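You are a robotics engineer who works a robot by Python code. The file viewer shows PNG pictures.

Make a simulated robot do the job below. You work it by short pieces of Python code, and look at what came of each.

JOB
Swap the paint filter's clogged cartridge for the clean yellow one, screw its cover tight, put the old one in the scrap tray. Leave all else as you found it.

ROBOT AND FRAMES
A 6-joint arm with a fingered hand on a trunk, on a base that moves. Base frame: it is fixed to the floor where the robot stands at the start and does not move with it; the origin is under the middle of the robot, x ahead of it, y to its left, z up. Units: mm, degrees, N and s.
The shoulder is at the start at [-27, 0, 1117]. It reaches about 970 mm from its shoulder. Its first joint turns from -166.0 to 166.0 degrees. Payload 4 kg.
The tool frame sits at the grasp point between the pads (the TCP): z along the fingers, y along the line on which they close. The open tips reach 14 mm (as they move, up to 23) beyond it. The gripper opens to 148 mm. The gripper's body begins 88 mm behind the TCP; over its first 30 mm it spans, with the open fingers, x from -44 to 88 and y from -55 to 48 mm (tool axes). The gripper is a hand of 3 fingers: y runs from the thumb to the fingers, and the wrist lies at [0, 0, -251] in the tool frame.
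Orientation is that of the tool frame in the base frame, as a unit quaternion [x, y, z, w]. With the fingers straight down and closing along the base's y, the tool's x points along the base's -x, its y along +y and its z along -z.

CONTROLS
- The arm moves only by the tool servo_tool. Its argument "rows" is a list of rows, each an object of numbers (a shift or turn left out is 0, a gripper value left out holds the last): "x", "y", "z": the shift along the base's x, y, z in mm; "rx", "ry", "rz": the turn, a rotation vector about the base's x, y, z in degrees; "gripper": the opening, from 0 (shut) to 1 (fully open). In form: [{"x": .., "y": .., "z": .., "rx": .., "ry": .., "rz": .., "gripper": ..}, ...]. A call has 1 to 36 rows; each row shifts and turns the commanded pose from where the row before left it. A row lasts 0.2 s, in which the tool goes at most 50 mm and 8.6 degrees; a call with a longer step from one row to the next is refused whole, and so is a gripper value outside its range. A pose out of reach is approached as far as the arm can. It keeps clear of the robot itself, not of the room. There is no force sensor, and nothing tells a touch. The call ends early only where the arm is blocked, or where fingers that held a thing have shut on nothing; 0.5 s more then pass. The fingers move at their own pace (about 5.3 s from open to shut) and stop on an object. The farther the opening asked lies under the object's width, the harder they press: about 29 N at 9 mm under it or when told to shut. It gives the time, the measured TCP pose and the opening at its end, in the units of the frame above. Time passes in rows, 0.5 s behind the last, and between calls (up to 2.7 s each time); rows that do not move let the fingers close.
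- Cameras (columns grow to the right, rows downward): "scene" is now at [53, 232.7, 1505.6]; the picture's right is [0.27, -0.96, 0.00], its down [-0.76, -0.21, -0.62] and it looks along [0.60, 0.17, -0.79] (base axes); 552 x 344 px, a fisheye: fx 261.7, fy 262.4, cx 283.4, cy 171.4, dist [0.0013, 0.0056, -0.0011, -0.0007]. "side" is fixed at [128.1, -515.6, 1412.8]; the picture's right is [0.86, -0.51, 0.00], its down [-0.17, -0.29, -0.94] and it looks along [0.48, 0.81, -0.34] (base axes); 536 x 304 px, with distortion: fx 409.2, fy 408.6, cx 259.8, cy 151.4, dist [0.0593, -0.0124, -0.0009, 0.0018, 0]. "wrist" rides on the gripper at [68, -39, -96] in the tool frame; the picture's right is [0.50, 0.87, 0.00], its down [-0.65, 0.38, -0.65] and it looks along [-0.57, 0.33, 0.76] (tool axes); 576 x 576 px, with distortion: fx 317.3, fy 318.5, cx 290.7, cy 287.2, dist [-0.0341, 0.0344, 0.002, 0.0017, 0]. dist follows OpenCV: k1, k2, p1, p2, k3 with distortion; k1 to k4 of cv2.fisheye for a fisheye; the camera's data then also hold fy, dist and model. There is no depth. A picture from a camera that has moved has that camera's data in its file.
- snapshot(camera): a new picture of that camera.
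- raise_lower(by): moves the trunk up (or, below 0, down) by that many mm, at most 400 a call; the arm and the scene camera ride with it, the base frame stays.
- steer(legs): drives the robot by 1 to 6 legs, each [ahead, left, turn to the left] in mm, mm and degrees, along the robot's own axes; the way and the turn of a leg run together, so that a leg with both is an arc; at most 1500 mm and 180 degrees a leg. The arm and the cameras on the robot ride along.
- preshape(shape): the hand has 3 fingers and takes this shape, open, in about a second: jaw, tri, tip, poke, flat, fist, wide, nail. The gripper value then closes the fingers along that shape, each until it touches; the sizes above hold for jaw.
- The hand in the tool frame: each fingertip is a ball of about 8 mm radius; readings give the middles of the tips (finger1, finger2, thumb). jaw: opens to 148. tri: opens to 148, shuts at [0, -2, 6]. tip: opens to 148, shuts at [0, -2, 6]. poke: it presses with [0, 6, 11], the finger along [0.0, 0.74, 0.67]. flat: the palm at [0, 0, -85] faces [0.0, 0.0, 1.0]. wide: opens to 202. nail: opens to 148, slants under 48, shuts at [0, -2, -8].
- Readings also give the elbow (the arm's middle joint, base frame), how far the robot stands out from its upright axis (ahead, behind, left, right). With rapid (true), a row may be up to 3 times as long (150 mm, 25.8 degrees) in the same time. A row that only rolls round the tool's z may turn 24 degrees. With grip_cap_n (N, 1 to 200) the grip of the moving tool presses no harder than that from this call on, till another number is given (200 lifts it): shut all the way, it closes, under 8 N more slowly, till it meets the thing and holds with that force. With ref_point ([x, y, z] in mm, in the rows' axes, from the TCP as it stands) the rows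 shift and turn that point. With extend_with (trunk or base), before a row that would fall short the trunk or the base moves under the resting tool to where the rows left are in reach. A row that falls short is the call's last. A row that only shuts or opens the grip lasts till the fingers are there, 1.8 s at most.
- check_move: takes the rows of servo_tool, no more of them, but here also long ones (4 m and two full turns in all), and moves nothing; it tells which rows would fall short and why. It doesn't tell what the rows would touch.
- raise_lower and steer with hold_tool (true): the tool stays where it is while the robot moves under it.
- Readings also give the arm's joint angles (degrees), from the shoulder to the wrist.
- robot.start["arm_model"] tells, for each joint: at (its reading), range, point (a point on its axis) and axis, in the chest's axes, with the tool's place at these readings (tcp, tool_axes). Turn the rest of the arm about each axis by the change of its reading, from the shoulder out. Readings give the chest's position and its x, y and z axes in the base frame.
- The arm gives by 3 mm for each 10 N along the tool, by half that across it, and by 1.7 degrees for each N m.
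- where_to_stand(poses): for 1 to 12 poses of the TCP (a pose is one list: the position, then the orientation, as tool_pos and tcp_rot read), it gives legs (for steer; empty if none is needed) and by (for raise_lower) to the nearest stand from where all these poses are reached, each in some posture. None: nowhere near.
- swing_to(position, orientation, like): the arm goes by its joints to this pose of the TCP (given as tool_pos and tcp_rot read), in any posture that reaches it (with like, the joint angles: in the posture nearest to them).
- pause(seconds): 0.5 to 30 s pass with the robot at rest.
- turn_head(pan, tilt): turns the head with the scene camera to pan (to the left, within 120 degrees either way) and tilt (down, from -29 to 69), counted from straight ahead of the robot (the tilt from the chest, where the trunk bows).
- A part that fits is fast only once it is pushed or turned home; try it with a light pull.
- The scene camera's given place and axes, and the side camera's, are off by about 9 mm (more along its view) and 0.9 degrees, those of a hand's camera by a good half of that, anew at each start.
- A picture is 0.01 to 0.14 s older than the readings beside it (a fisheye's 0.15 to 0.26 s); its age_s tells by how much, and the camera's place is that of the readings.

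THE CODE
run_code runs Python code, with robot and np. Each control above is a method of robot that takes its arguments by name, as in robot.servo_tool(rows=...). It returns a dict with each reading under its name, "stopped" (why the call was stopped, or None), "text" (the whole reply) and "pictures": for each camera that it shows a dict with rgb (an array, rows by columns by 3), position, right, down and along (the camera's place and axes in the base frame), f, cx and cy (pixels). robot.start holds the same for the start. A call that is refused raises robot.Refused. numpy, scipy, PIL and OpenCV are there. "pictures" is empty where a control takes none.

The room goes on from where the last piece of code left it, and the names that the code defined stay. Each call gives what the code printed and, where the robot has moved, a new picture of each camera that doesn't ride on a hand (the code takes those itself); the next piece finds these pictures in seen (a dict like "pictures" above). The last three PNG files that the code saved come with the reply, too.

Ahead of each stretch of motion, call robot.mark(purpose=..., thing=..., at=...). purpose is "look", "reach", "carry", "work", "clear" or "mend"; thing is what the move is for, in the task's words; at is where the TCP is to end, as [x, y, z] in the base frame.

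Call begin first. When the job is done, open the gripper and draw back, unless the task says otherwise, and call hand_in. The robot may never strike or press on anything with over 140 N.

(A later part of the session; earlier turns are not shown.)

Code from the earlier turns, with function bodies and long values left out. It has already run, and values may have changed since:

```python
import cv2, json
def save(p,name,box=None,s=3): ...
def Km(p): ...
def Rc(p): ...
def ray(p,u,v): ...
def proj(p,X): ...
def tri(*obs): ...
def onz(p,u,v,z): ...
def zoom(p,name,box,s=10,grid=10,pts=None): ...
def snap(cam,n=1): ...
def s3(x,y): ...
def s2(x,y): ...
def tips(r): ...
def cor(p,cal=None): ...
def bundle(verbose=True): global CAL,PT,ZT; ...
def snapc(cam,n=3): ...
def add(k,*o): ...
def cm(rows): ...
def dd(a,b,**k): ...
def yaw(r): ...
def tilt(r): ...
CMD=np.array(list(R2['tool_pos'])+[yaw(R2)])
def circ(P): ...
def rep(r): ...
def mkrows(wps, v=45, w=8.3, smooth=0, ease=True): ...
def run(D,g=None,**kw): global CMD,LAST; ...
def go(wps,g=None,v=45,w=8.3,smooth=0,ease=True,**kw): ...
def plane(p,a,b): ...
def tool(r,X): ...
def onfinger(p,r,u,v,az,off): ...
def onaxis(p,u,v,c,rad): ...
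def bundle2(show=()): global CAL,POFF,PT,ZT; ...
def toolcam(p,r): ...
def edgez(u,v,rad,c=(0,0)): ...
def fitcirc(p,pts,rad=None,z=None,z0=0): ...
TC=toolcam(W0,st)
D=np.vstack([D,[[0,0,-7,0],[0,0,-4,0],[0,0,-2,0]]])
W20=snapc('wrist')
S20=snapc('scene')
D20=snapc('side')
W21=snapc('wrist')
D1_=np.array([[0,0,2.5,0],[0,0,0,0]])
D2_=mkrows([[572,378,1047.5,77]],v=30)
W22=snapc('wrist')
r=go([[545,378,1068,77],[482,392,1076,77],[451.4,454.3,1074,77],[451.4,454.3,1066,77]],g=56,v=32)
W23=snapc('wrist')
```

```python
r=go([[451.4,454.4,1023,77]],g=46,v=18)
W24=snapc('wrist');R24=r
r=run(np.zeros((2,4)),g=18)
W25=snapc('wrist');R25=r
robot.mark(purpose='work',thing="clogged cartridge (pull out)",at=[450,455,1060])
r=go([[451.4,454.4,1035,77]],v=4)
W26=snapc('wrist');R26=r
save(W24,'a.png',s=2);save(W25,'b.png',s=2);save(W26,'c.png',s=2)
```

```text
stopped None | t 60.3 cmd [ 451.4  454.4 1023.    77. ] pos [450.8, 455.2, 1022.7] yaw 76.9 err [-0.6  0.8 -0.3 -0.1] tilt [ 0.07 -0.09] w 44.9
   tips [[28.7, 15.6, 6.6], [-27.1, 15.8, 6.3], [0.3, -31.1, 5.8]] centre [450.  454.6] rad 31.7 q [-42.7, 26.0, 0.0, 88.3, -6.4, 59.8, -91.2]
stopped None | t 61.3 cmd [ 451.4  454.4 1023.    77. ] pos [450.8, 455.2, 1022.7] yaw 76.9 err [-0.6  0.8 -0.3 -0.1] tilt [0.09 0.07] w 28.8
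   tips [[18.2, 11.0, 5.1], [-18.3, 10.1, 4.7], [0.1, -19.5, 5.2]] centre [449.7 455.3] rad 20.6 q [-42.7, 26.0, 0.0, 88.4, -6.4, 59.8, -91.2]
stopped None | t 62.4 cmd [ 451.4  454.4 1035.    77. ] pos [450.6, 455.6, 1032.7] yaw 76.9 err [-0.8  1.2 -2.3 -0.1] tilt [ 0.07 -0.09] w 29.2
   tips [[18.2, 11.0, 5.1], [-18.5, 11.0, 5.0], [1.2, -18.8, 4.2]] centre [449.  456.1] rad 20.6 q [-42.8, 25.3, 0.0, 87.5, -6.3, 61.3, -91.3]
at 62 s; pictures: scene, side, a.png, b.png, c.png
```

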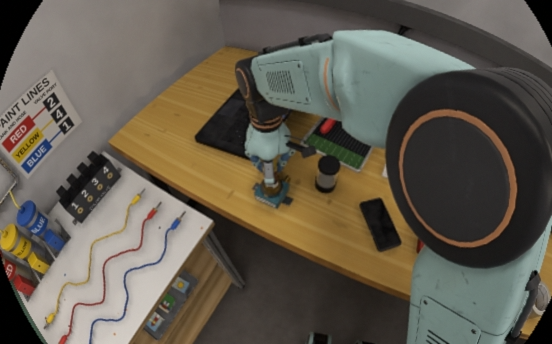

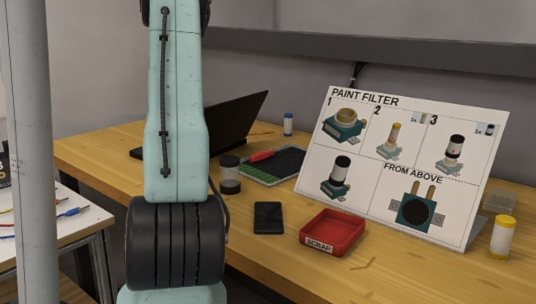

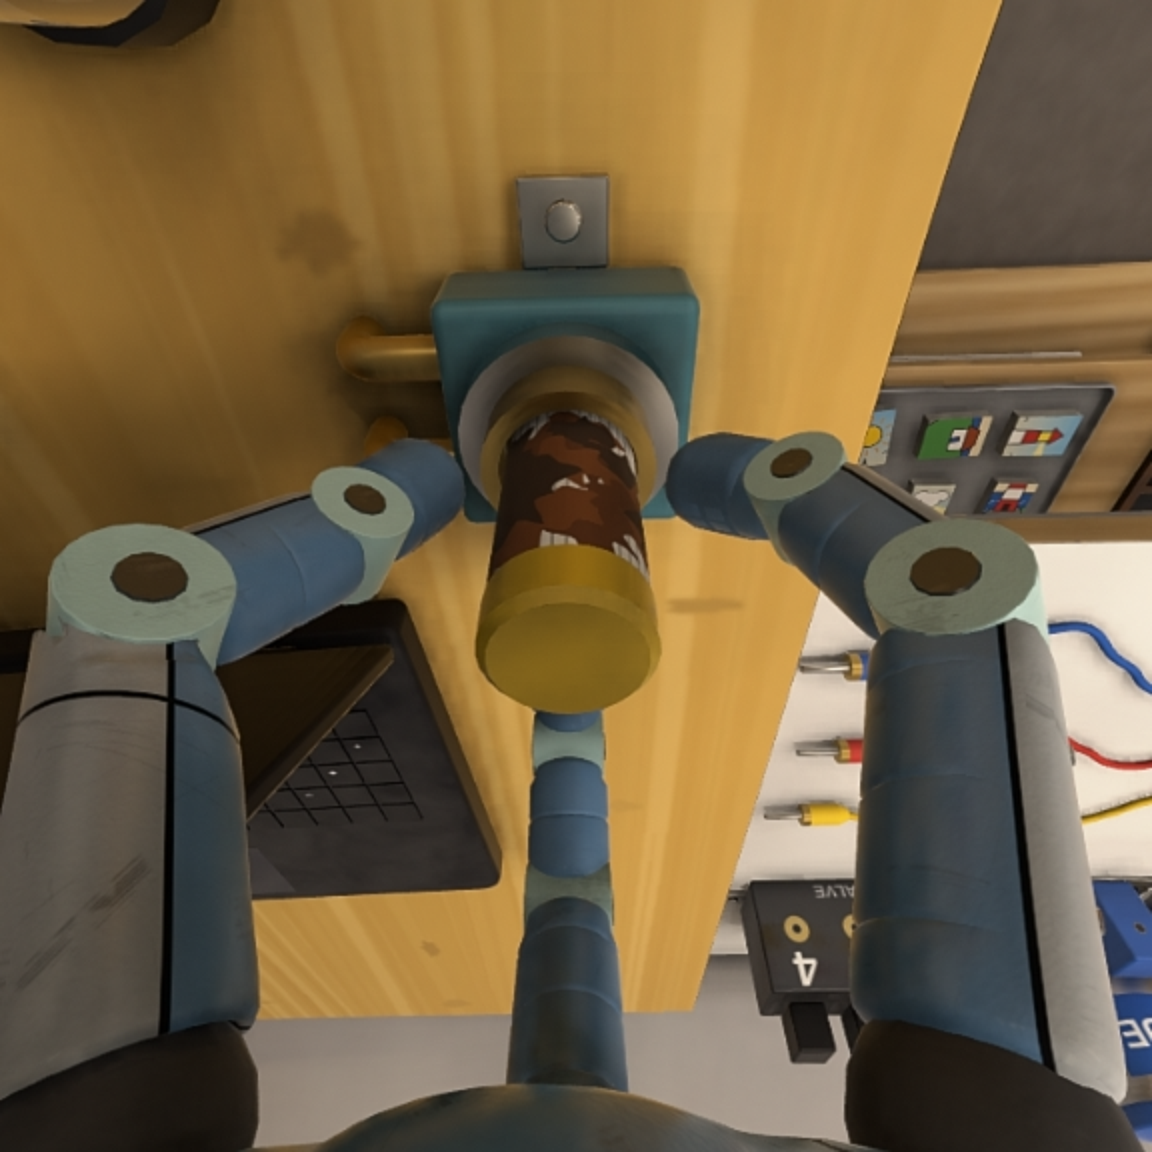

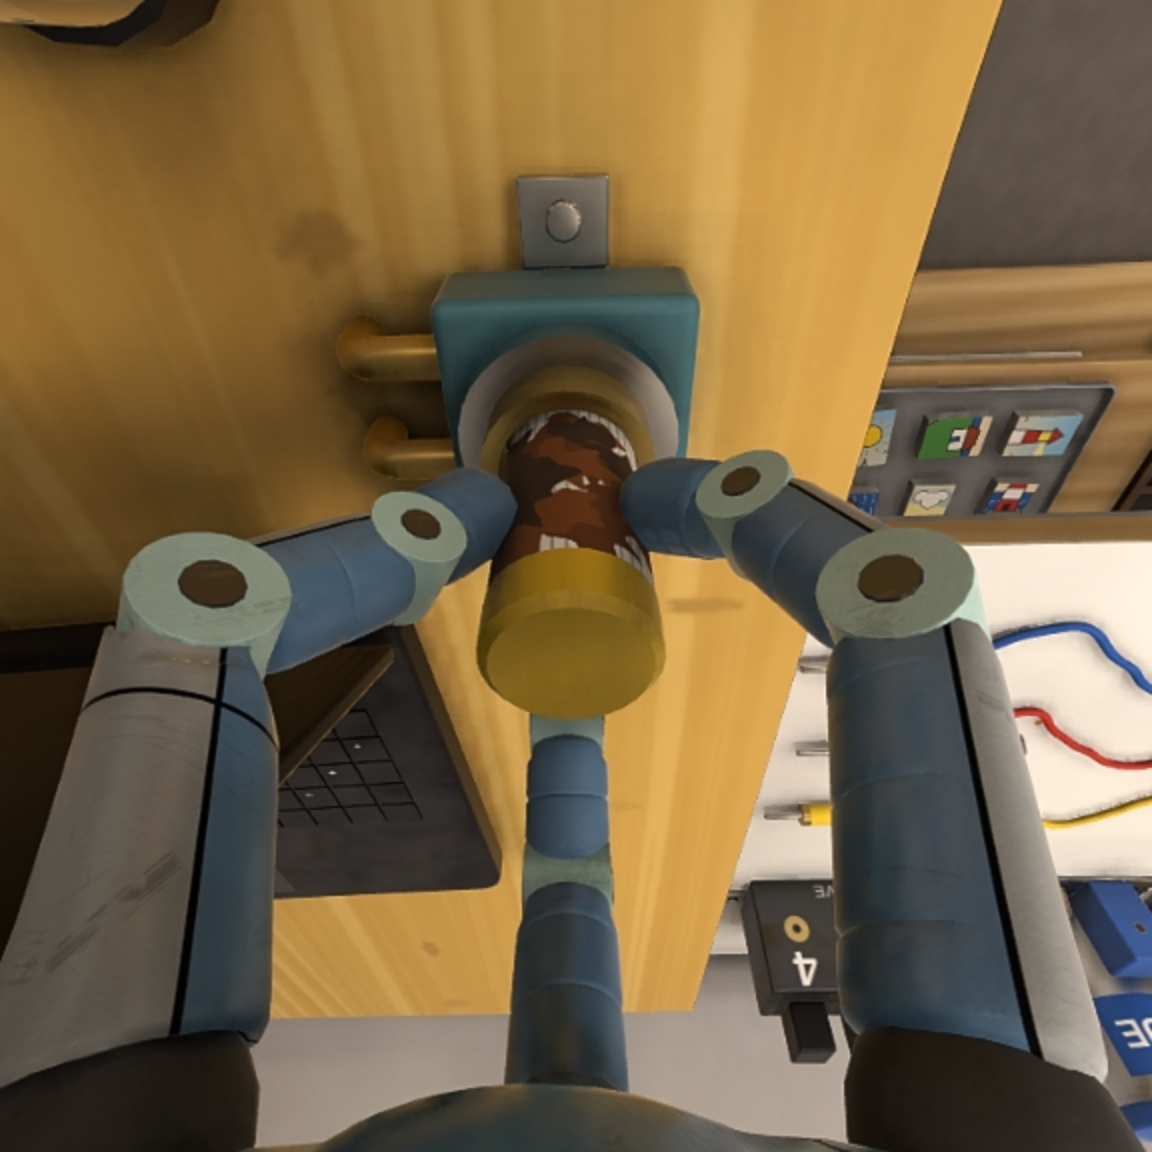

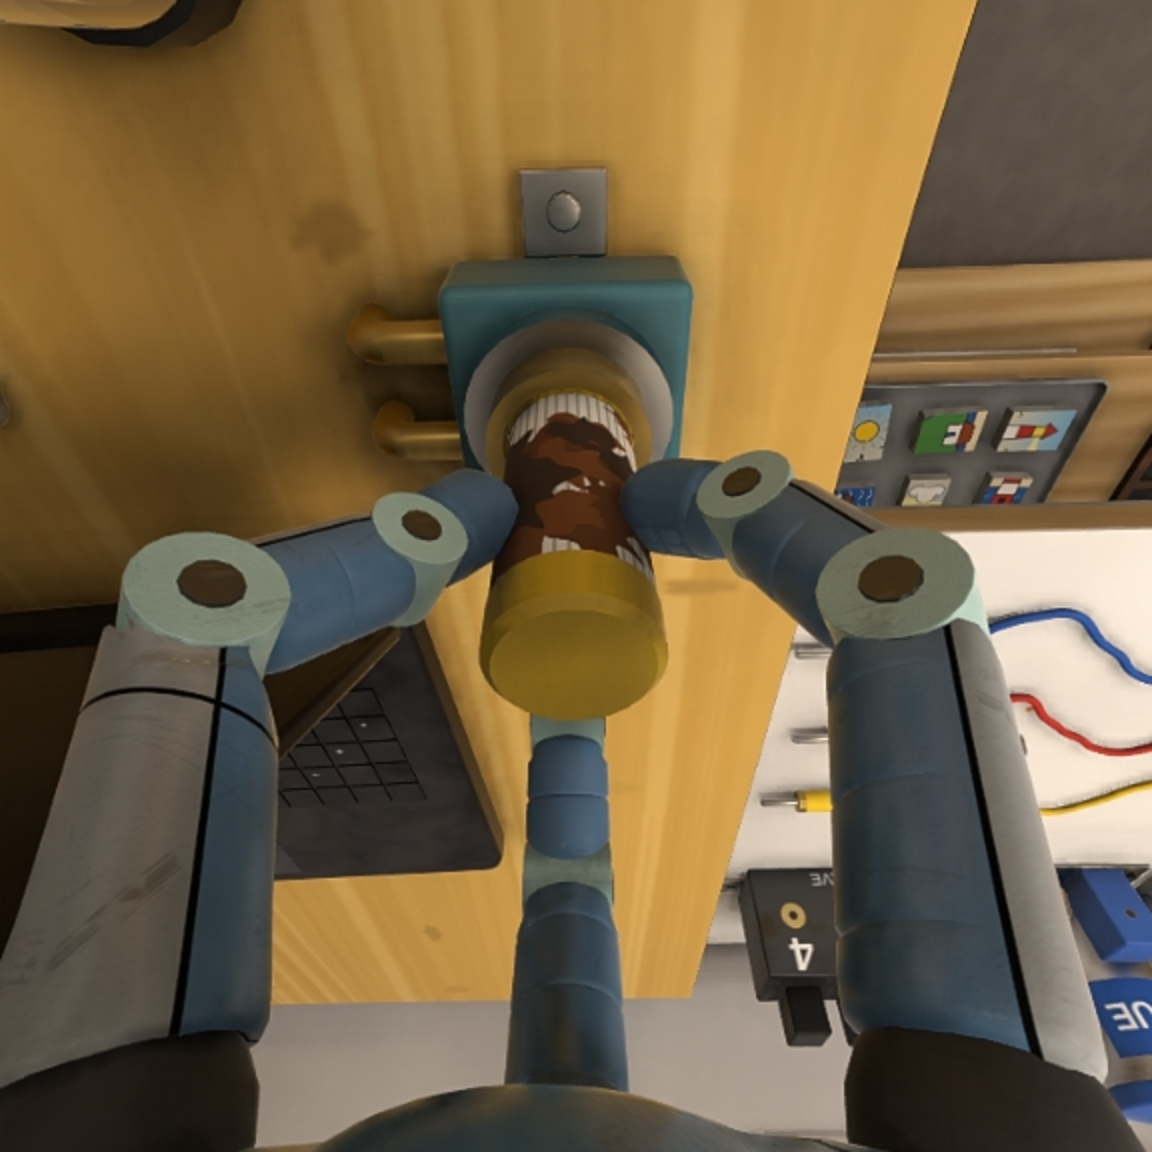

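```python
robot.mark(purpose='carry',thing="clogged cartridge (to the scrap tray)",at=[660,59,995])
Da=mkrows([[451.4,454.4,1066,77]],v=16,ease=False)
Db=mkrows([[451.4,454.4,1066,77],[478,385,1078,70],[640,95,1070,34],[661,58,1045,30],[661,58,1010,30]],v=44,ease=False)
# straight lift first, then the eased carry
c0=CMD.copy(); CMD=np.array([451.4,454.4,1066,77.])
Db=mkrows([[478,385,1078,70],[640,95,1070,34],[661,58,1045,30],[661,58,1010,30]],v=44); CMD=c0
r=run(np.vstack([Da,Db,[[0,0,-7,0],[0,0,-4,0],[0,0,-2,0]]]))
W27=snapc('wrist');R27=r;D27=snapc('side');S27=snapc('scene')
save(W27,'a.png',s=2);zoom(D27,'b.png',(280,160,390,270),9);zoom(S27,'c.png',(240,150,350,220),10)
```

```text
stopped None | t 66.3 cmd [661.  58. 997.  30.] pos [661.6, 57.7, 996.1] yaw 29.9 err [ 0.6 -0.3 -0.9 -0.1] tilt [-0.16 -0.28] w 29.0
   tips [[18.2, 11.0, 5.1], [-18.5, 9.7, 4.9], [0.4, -19.0, 5.1]] centre [660.7  58.8] rad 20.4 q [13.4, 8.3, 0.0, 119.6, 2.4, 44.6, -104.9]
at 66 s; pictures: scene, side, a.png, b.png, c.png
```

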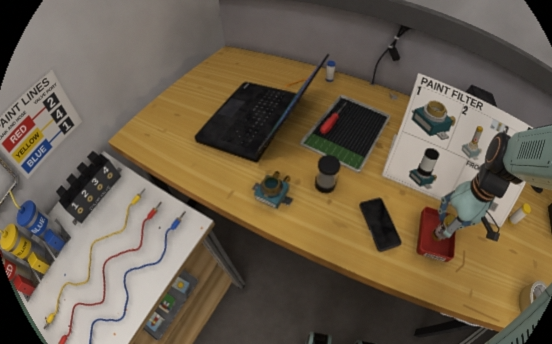

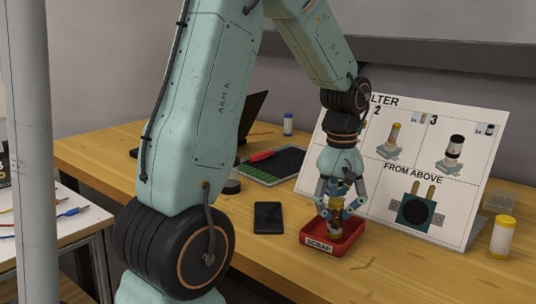

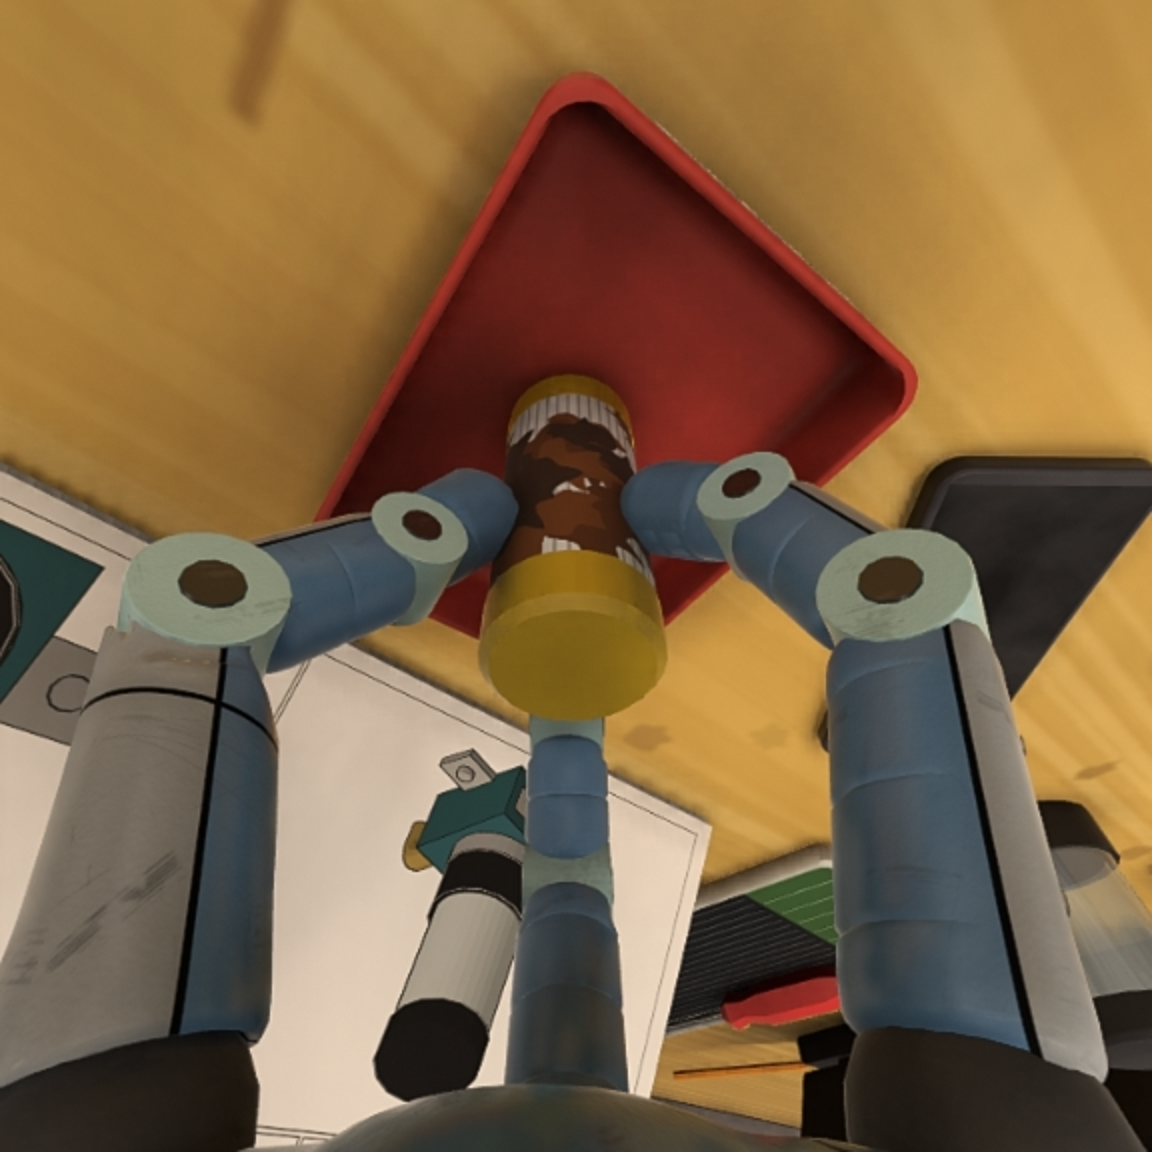

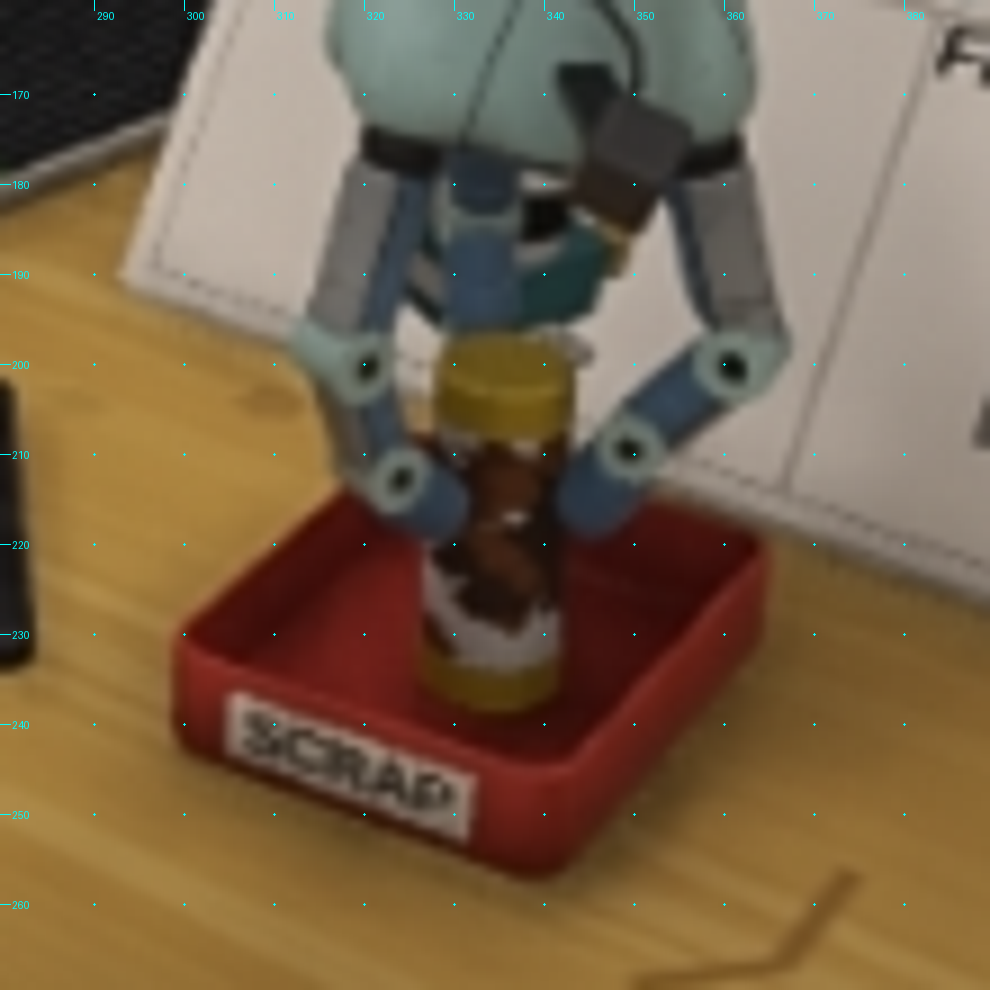

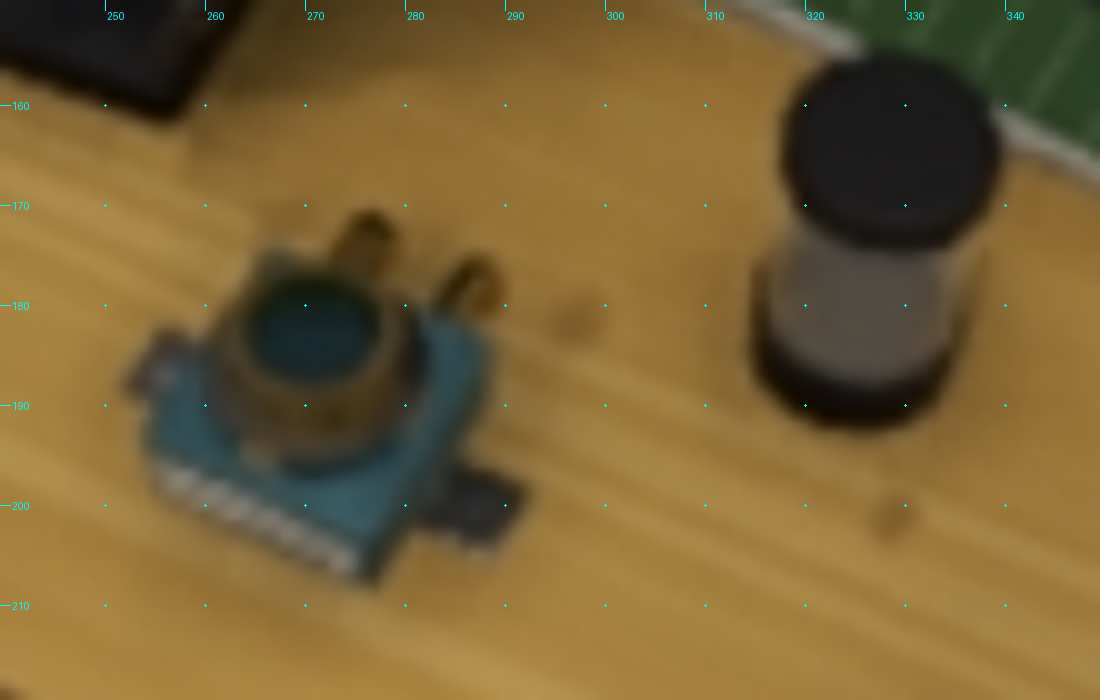

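```python
print('cart edges',[edgez(570,v,16.7) for v in (374,393,551,596)])
r=run(np.array([[0,0,-2,0],[0,0,-1.8,0]]))
W28=snapc('wrist');R28=r
def shift(A,B,box):
    a=cv2.cvtColor(A['rgb'],cv2.COLOR_RGB2GRAY).astype(np.float32)[box[1]:box[3],box[0]:box[2]]
    b=cv2.cvtColor(B['rgb'],cv2.COLOR_RGB2GRAY).astype(np.float32)[box[1]:box[3],box[0]:box[2]]
    M=np.eye(2,3,dtype=np.float32); cc,M=cv2.findTransformECC(a,b,M,cv2.MOTION_TRANSLATION); return M[:,2].round(2),round(cc,3)
print('cart',shift(W27,W28,(245,265,330,362)),'sheet corner',shift(W27,W28,(325,395,375,440)), 'per mm',proj(cor(W27),PT['sheetBL']+[0,0,1])-proj(cor(W27),PT['sheetBL']))
```

```text
cart edges [np.float64(58.7), np.float64(47.7), np.float64(-12.7), np.float64(-23.7)]
stopped None | t 67.1 cmd [661.   58.  993.2  30. ] pos [661.5, 59.3, 993.0] yaw 29.9 err [ 0.5  1.3 -0.2 -0.1] tilt [-0.05 -0.25] w 29.0
   tips [[18.2, 11.0, 5.1], [-18.5, 9.7, 4.9], [0.4, -19.0, 5.1]] centre [660.6  60.4] rad 20.4 q [13.3, 8.4, 0.0, 119.7, 2.4, 44.2, -104.8]
cart (array([-0.26,  0.53], dtype=float32), 0.987) sheet corner (array([-0.12,  1.33], dtype=float32), 0.971) per mm [[0.15881436 0.95542154]]
at 67 s; pictures: scene, side
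```

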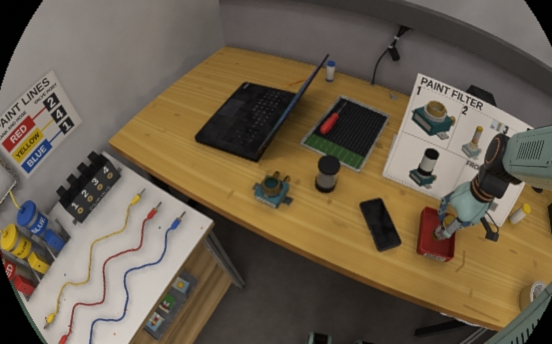

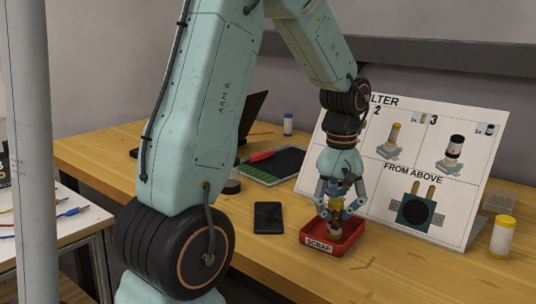

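```python
robot.mark(purpose='clear',thing="clogged cartridge",at=[661,58,1042])
D1_=np.array([[0,0,1.8,0],[0,0,0,0]])
D2_=mkrows([[661,58,1041,30]],v=25)
r=run(np.vstack([D1_,D2_]),g=[None,56]+[None]*len(D2_))
robot.mark(purpose='reach',thing="clean yellow cartridge",at=[897,-152,991])
r=go([[690,20,1060,25],[838,-166,1062,0],[897,-153,1052,0],[897,-153,1046,0]],v=44)
W29=snapc('wrist');R29=r;D29=snapc('side')
save(W29,'a.png',s=2);zoom(D29,'b.png',(400,120,536,270),7);zoom(W29,'c.png',(230,150,340,290),8)
```

```text
stopped None | t 69.2 cmd [ 661.    58.  1042.8   30. ] pos [660.4, 58.2, 1042.2] yaw 29.9 err [-0.6  0.2 -0.6 -0.1] tilt [-0.02 -0.36] w 56.3
   tips [[31.8, 17.5, 6.0], [-31.2, 17.5, 6.4], [-0.3, -35.4, 5.5]] centre [659.9  58.4] rad 35.8 q [13.6, 3.8, 0.0, 116.5, 2.1, 52.0, -104.6]
stopped None | t 71.7 cmd [ 897. -153. 1046.    0.] pos [896.9, -152.5, 1043.7] yaw 0.0 err [-0.1  0.5 -2.3  0. ] tilt [0.11 0.  ] w 56.2
   tips [[31.8, 17.5, 6.0], [-31.2, 17.5, 6.4], [-0.3, -35.4, 5.5]] centre [ 896.6 -152.1] rad 35.8 q [39.9, 38.2, 0.0, 62.2, 5.4, 73.4, -101.1]
at 72 s; pictures: scene, side, a.png, b.png, c.png
```

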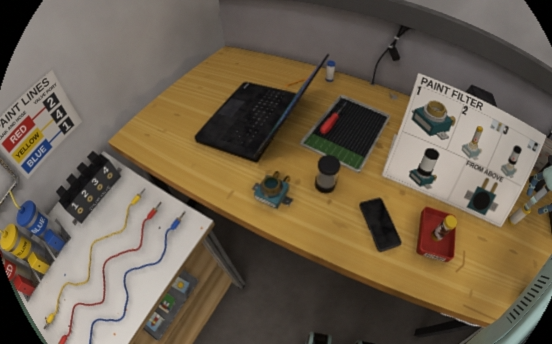

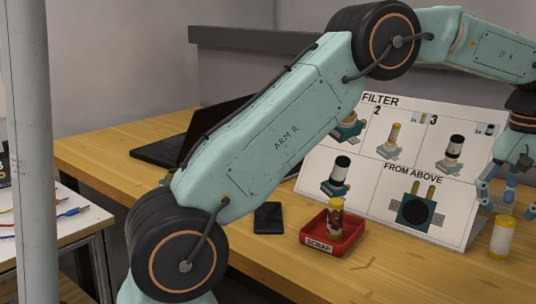

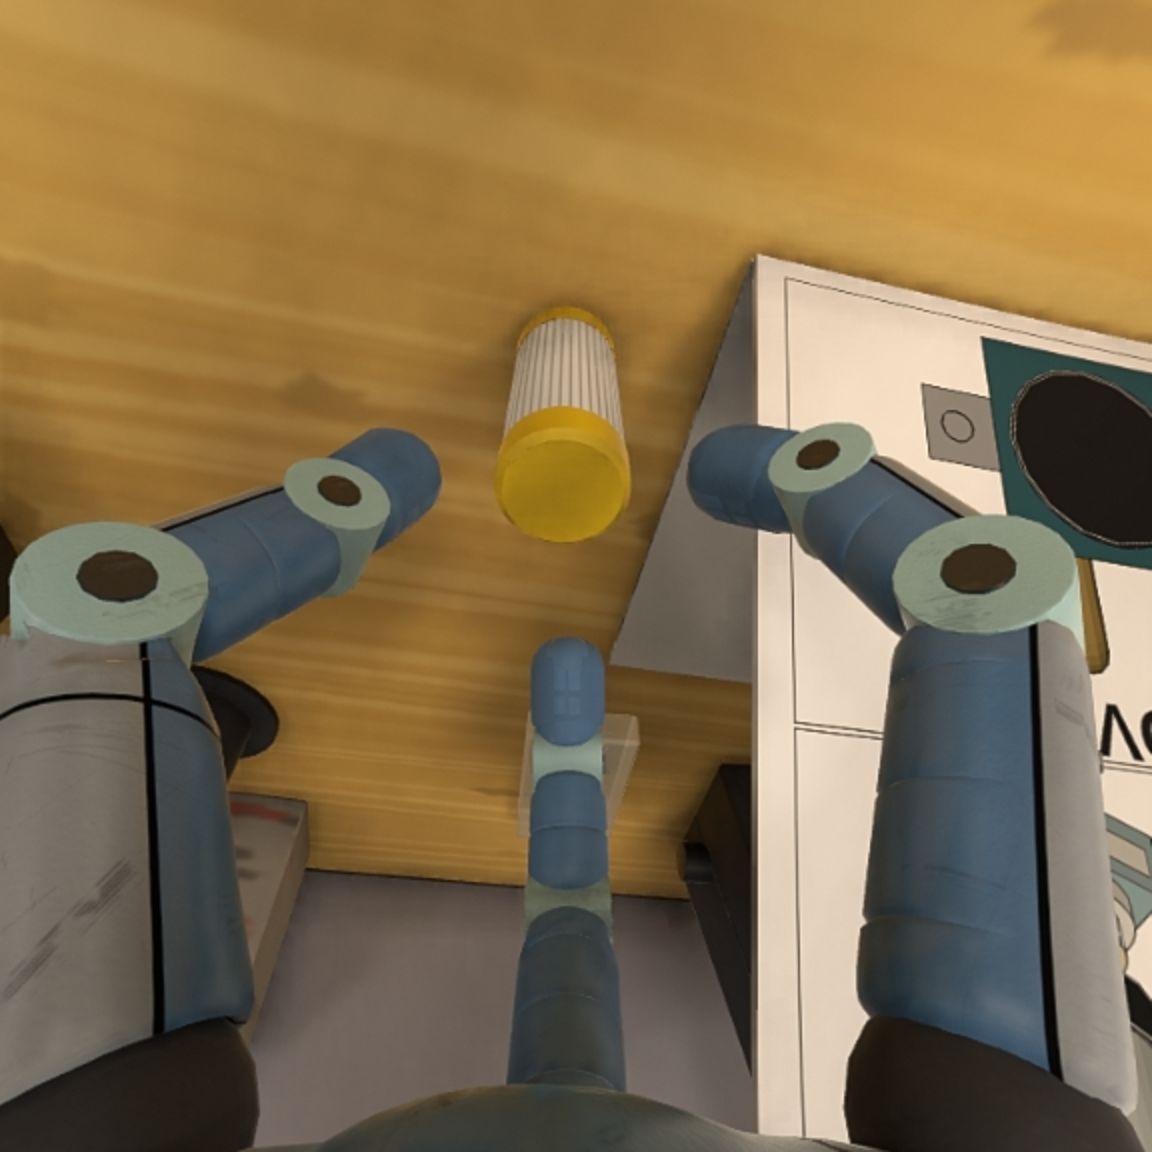

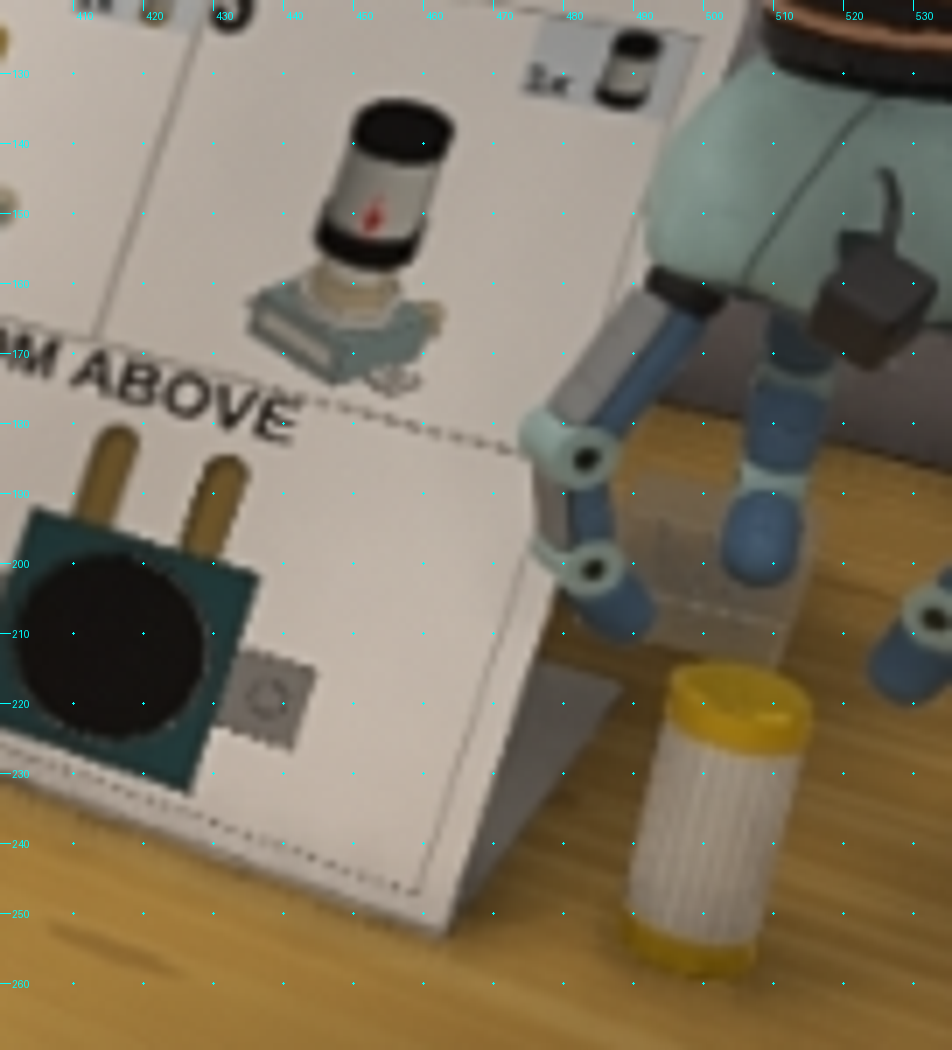

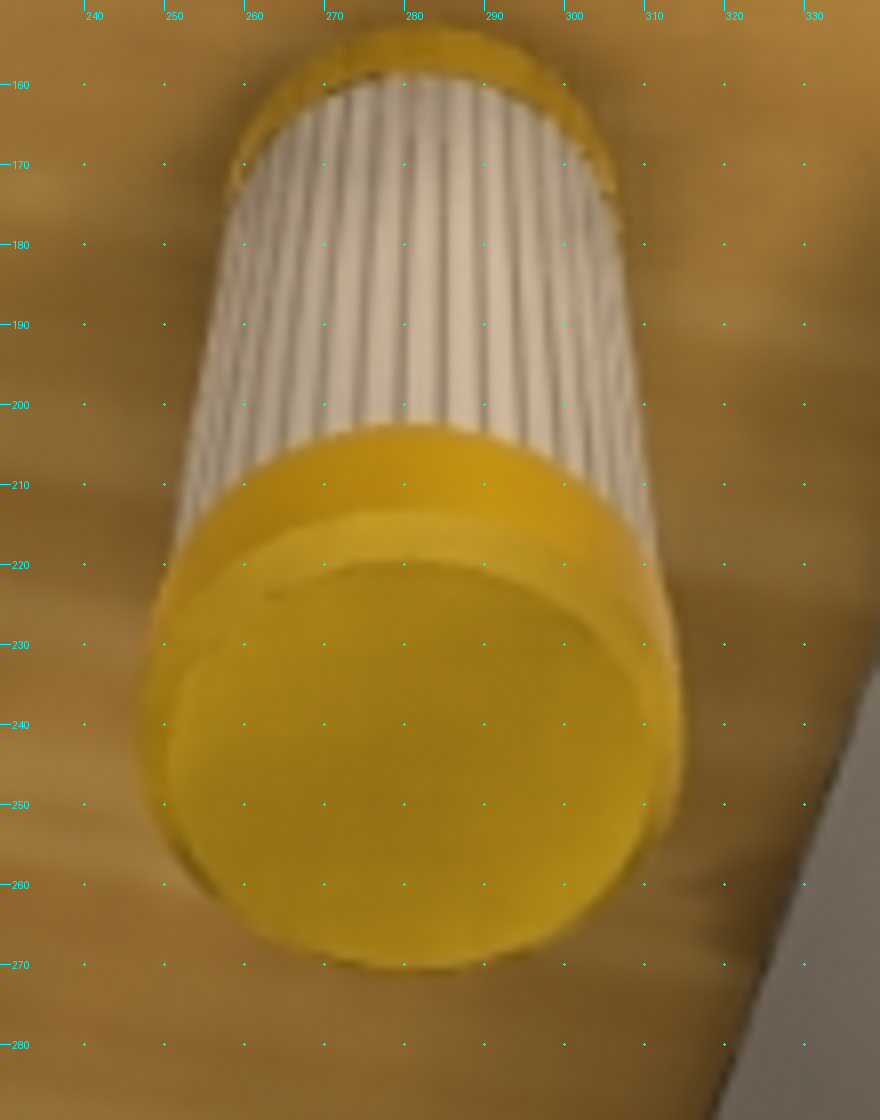

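```python
yt=[(280,219.4),(265,222.8),(254.5,232),(250.3,245),(256.5,261),(268,268.5),(282,270.8),(297,266.8),(307,257),(310.5,243),(305.5,229.5),(293,221.3)]
for z in (29,31,33): print(z,fitcirc(TC,yt,z=z))
o24=[s2(*a) for a in [(568,603),(520,614),(490,640),(486,662),(510,697),(568,712),(625,696),(651,660),(640,630),(610,610)]]
for z in (-19,-21,-23): print('old',z,fitcirc(TC,o24,z=z))
o23=[s2(*a) for a in [(565,460),(525,471),(502,510),(520,549),(566,565),(612,548),(629,510),(607,472)]]
for z in (22,24): print('old hover',z,fitcirc(TC,o23,z=z))
print(proj(TC,[[0,0,31],[0,0,115],[0,0,-21]]))
```

```text
29 (array([-0.03, -0.38, 14.36]), np.float64(0.32))
31 (array([-1.22,  0.24, 14.59]), np.float64(0.33))
33 (array([-2.41,  0.86, 14.82]), np.float64(0.33))
old -19 (array([-2.99,  3.52, 14.98]), np.float64(0.27))
old -21 (array([-0.97,  2.42, 14.59]), np.float64(0.26))
old -23 (array([ 1.04,  1.32, 14.2 ]), np.float64(0.26))
old hover 22 (array([-0.66,  1.11, 14.6 ]), np.float64(0.14))
old hover 24 (array([-1.93,  1.79, 14.85]), np.float64(0.15))
[[281.33248166 244.51210208]
 [283.20700634 175.56470059]
 [279.19828803 326.96480452]]
at 72 s; pictures: none, as the robot has not moved
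```

```python
Da=mkrows([[897.5,-154.2,993.5,0]],v=18)
r=run(np.vstack([Da,np.zeros((3,4))]),g=[46]*len(Da)+[46,18,18])
W30=snapc('wrist');R30=r;D30=snapc('side')
save(W30,'a.png',s=2);zoom(D30,'b.png',(400,120,536,270),7)
```

```text
stopped None | t 73.7 cmd [ 897.5 -154.2  993.5    0. ] pos [897.4, -152.5, 992.9] yaw 0.0 err [-0.1  1.7 -0.6  0. ] tilt [0.23 0.  ] w 30.6
   tips [[19.0, 11.4, 4.9], [-17.8, 9.8, 4.1], [-0.5, -19.5, 5.4]] centre [ 896.4 -151.4] rad 20.7 q [39.6, 40.6, 0.0, 66.6, 5.6, 66.5, -101.5]
at 74 s; pictures: scene, side, a.png, b.png
```

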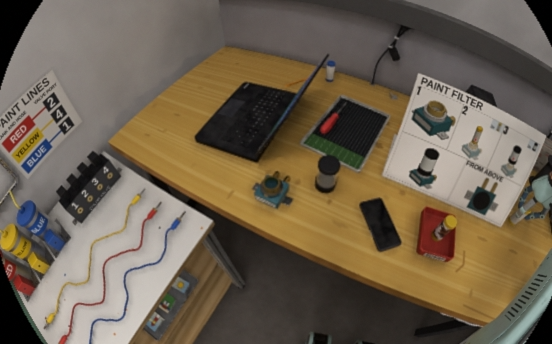

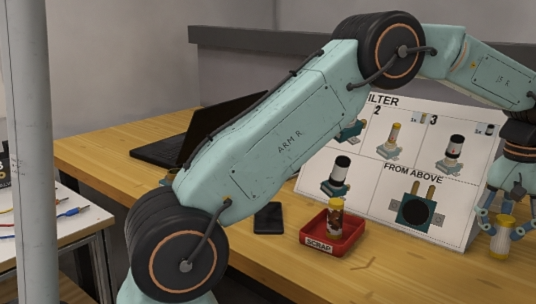

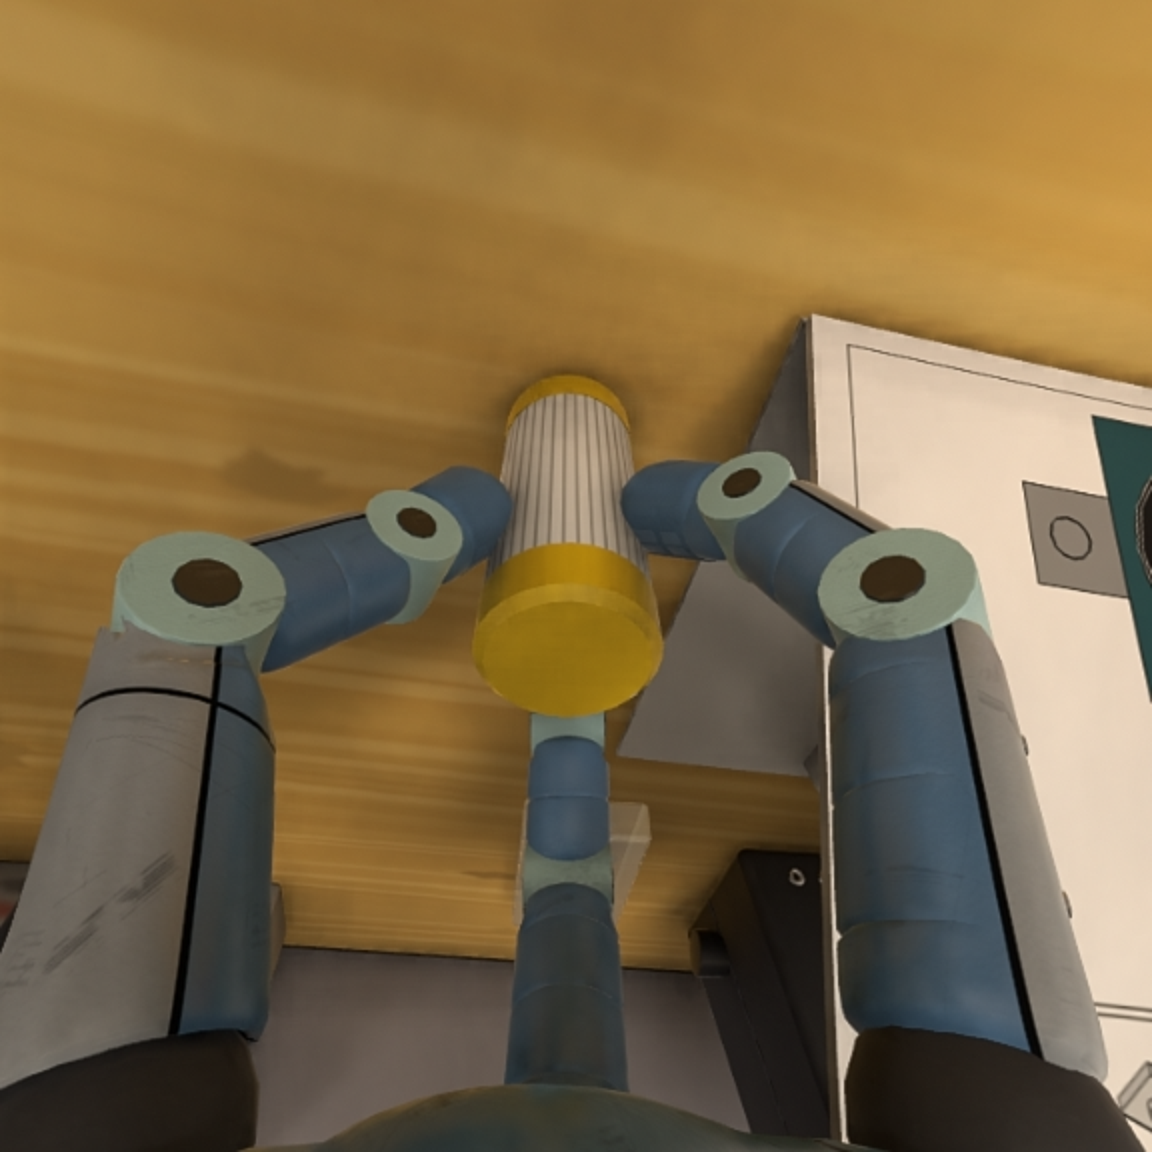

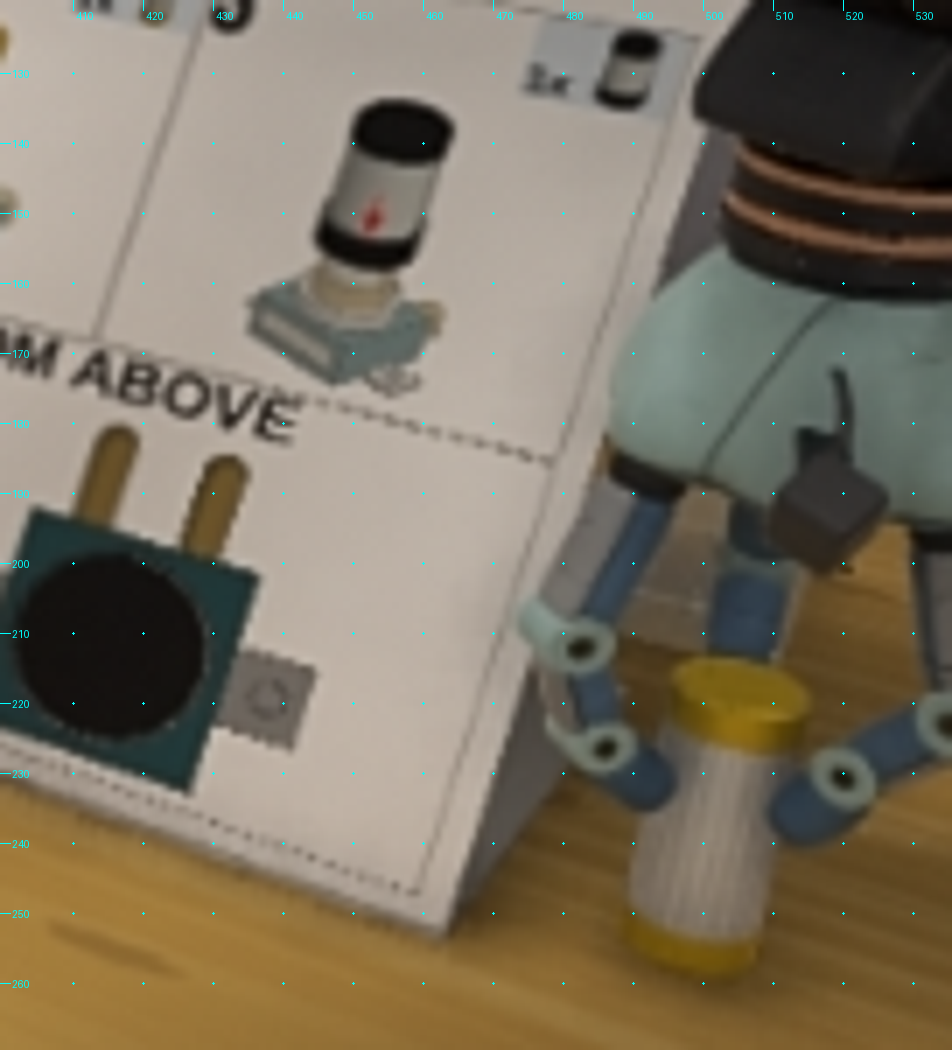

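```python
robot.mark(purpose='carry',thing="clean yellow cartridge (into the filter's socket)",at=[450,455,1021])
Da=np.array([[0,0,7,0],[-1,-1,14,0]])
c0=CMD.copy(); CMD=c0+Da.sum(0)
Db=mkrows([[838,-166,1062,2],[750,-50,1112,20],[580,180,1112,55],[466,380,1088,77],[451.4,454.4,1074,77]],v=42); CMD=c0
Db[-1,2]-=6
r=run(np.vstack([Da,Db,[[0,0,-9,0],[0,0,-5,0]]]))
W31=snapc('wrist');R31=r;S31=snapc('scene')
save(W31,'a.png',s=2);zoom(W31,'b.png',(220,120,350,260),8);zoom(S31,'c.png',(230,130,310,220),10)
```

```text
stopped None | t 79.1 cmd [ 451.4  454.4 1054.    77. ] pos [450.9, 455.0, 1053.0] yaw 76.8 err [-0.5  0.6 -1.  -0.2] tilt [-0.32  0.04] w 30.6
   tips [[18.6, 9.5, 5.3], [-17.8, 9.8, 4.1], [-0.5, -19.5, 5.4]] centre [450.1 454.9] rad 20.3 q [-42.8, 24.4, 0.0, 85.8, -5.8, 64.1, -91.5]
at 79 s; pictures: scene, side, a.png, b.png, c.png
```

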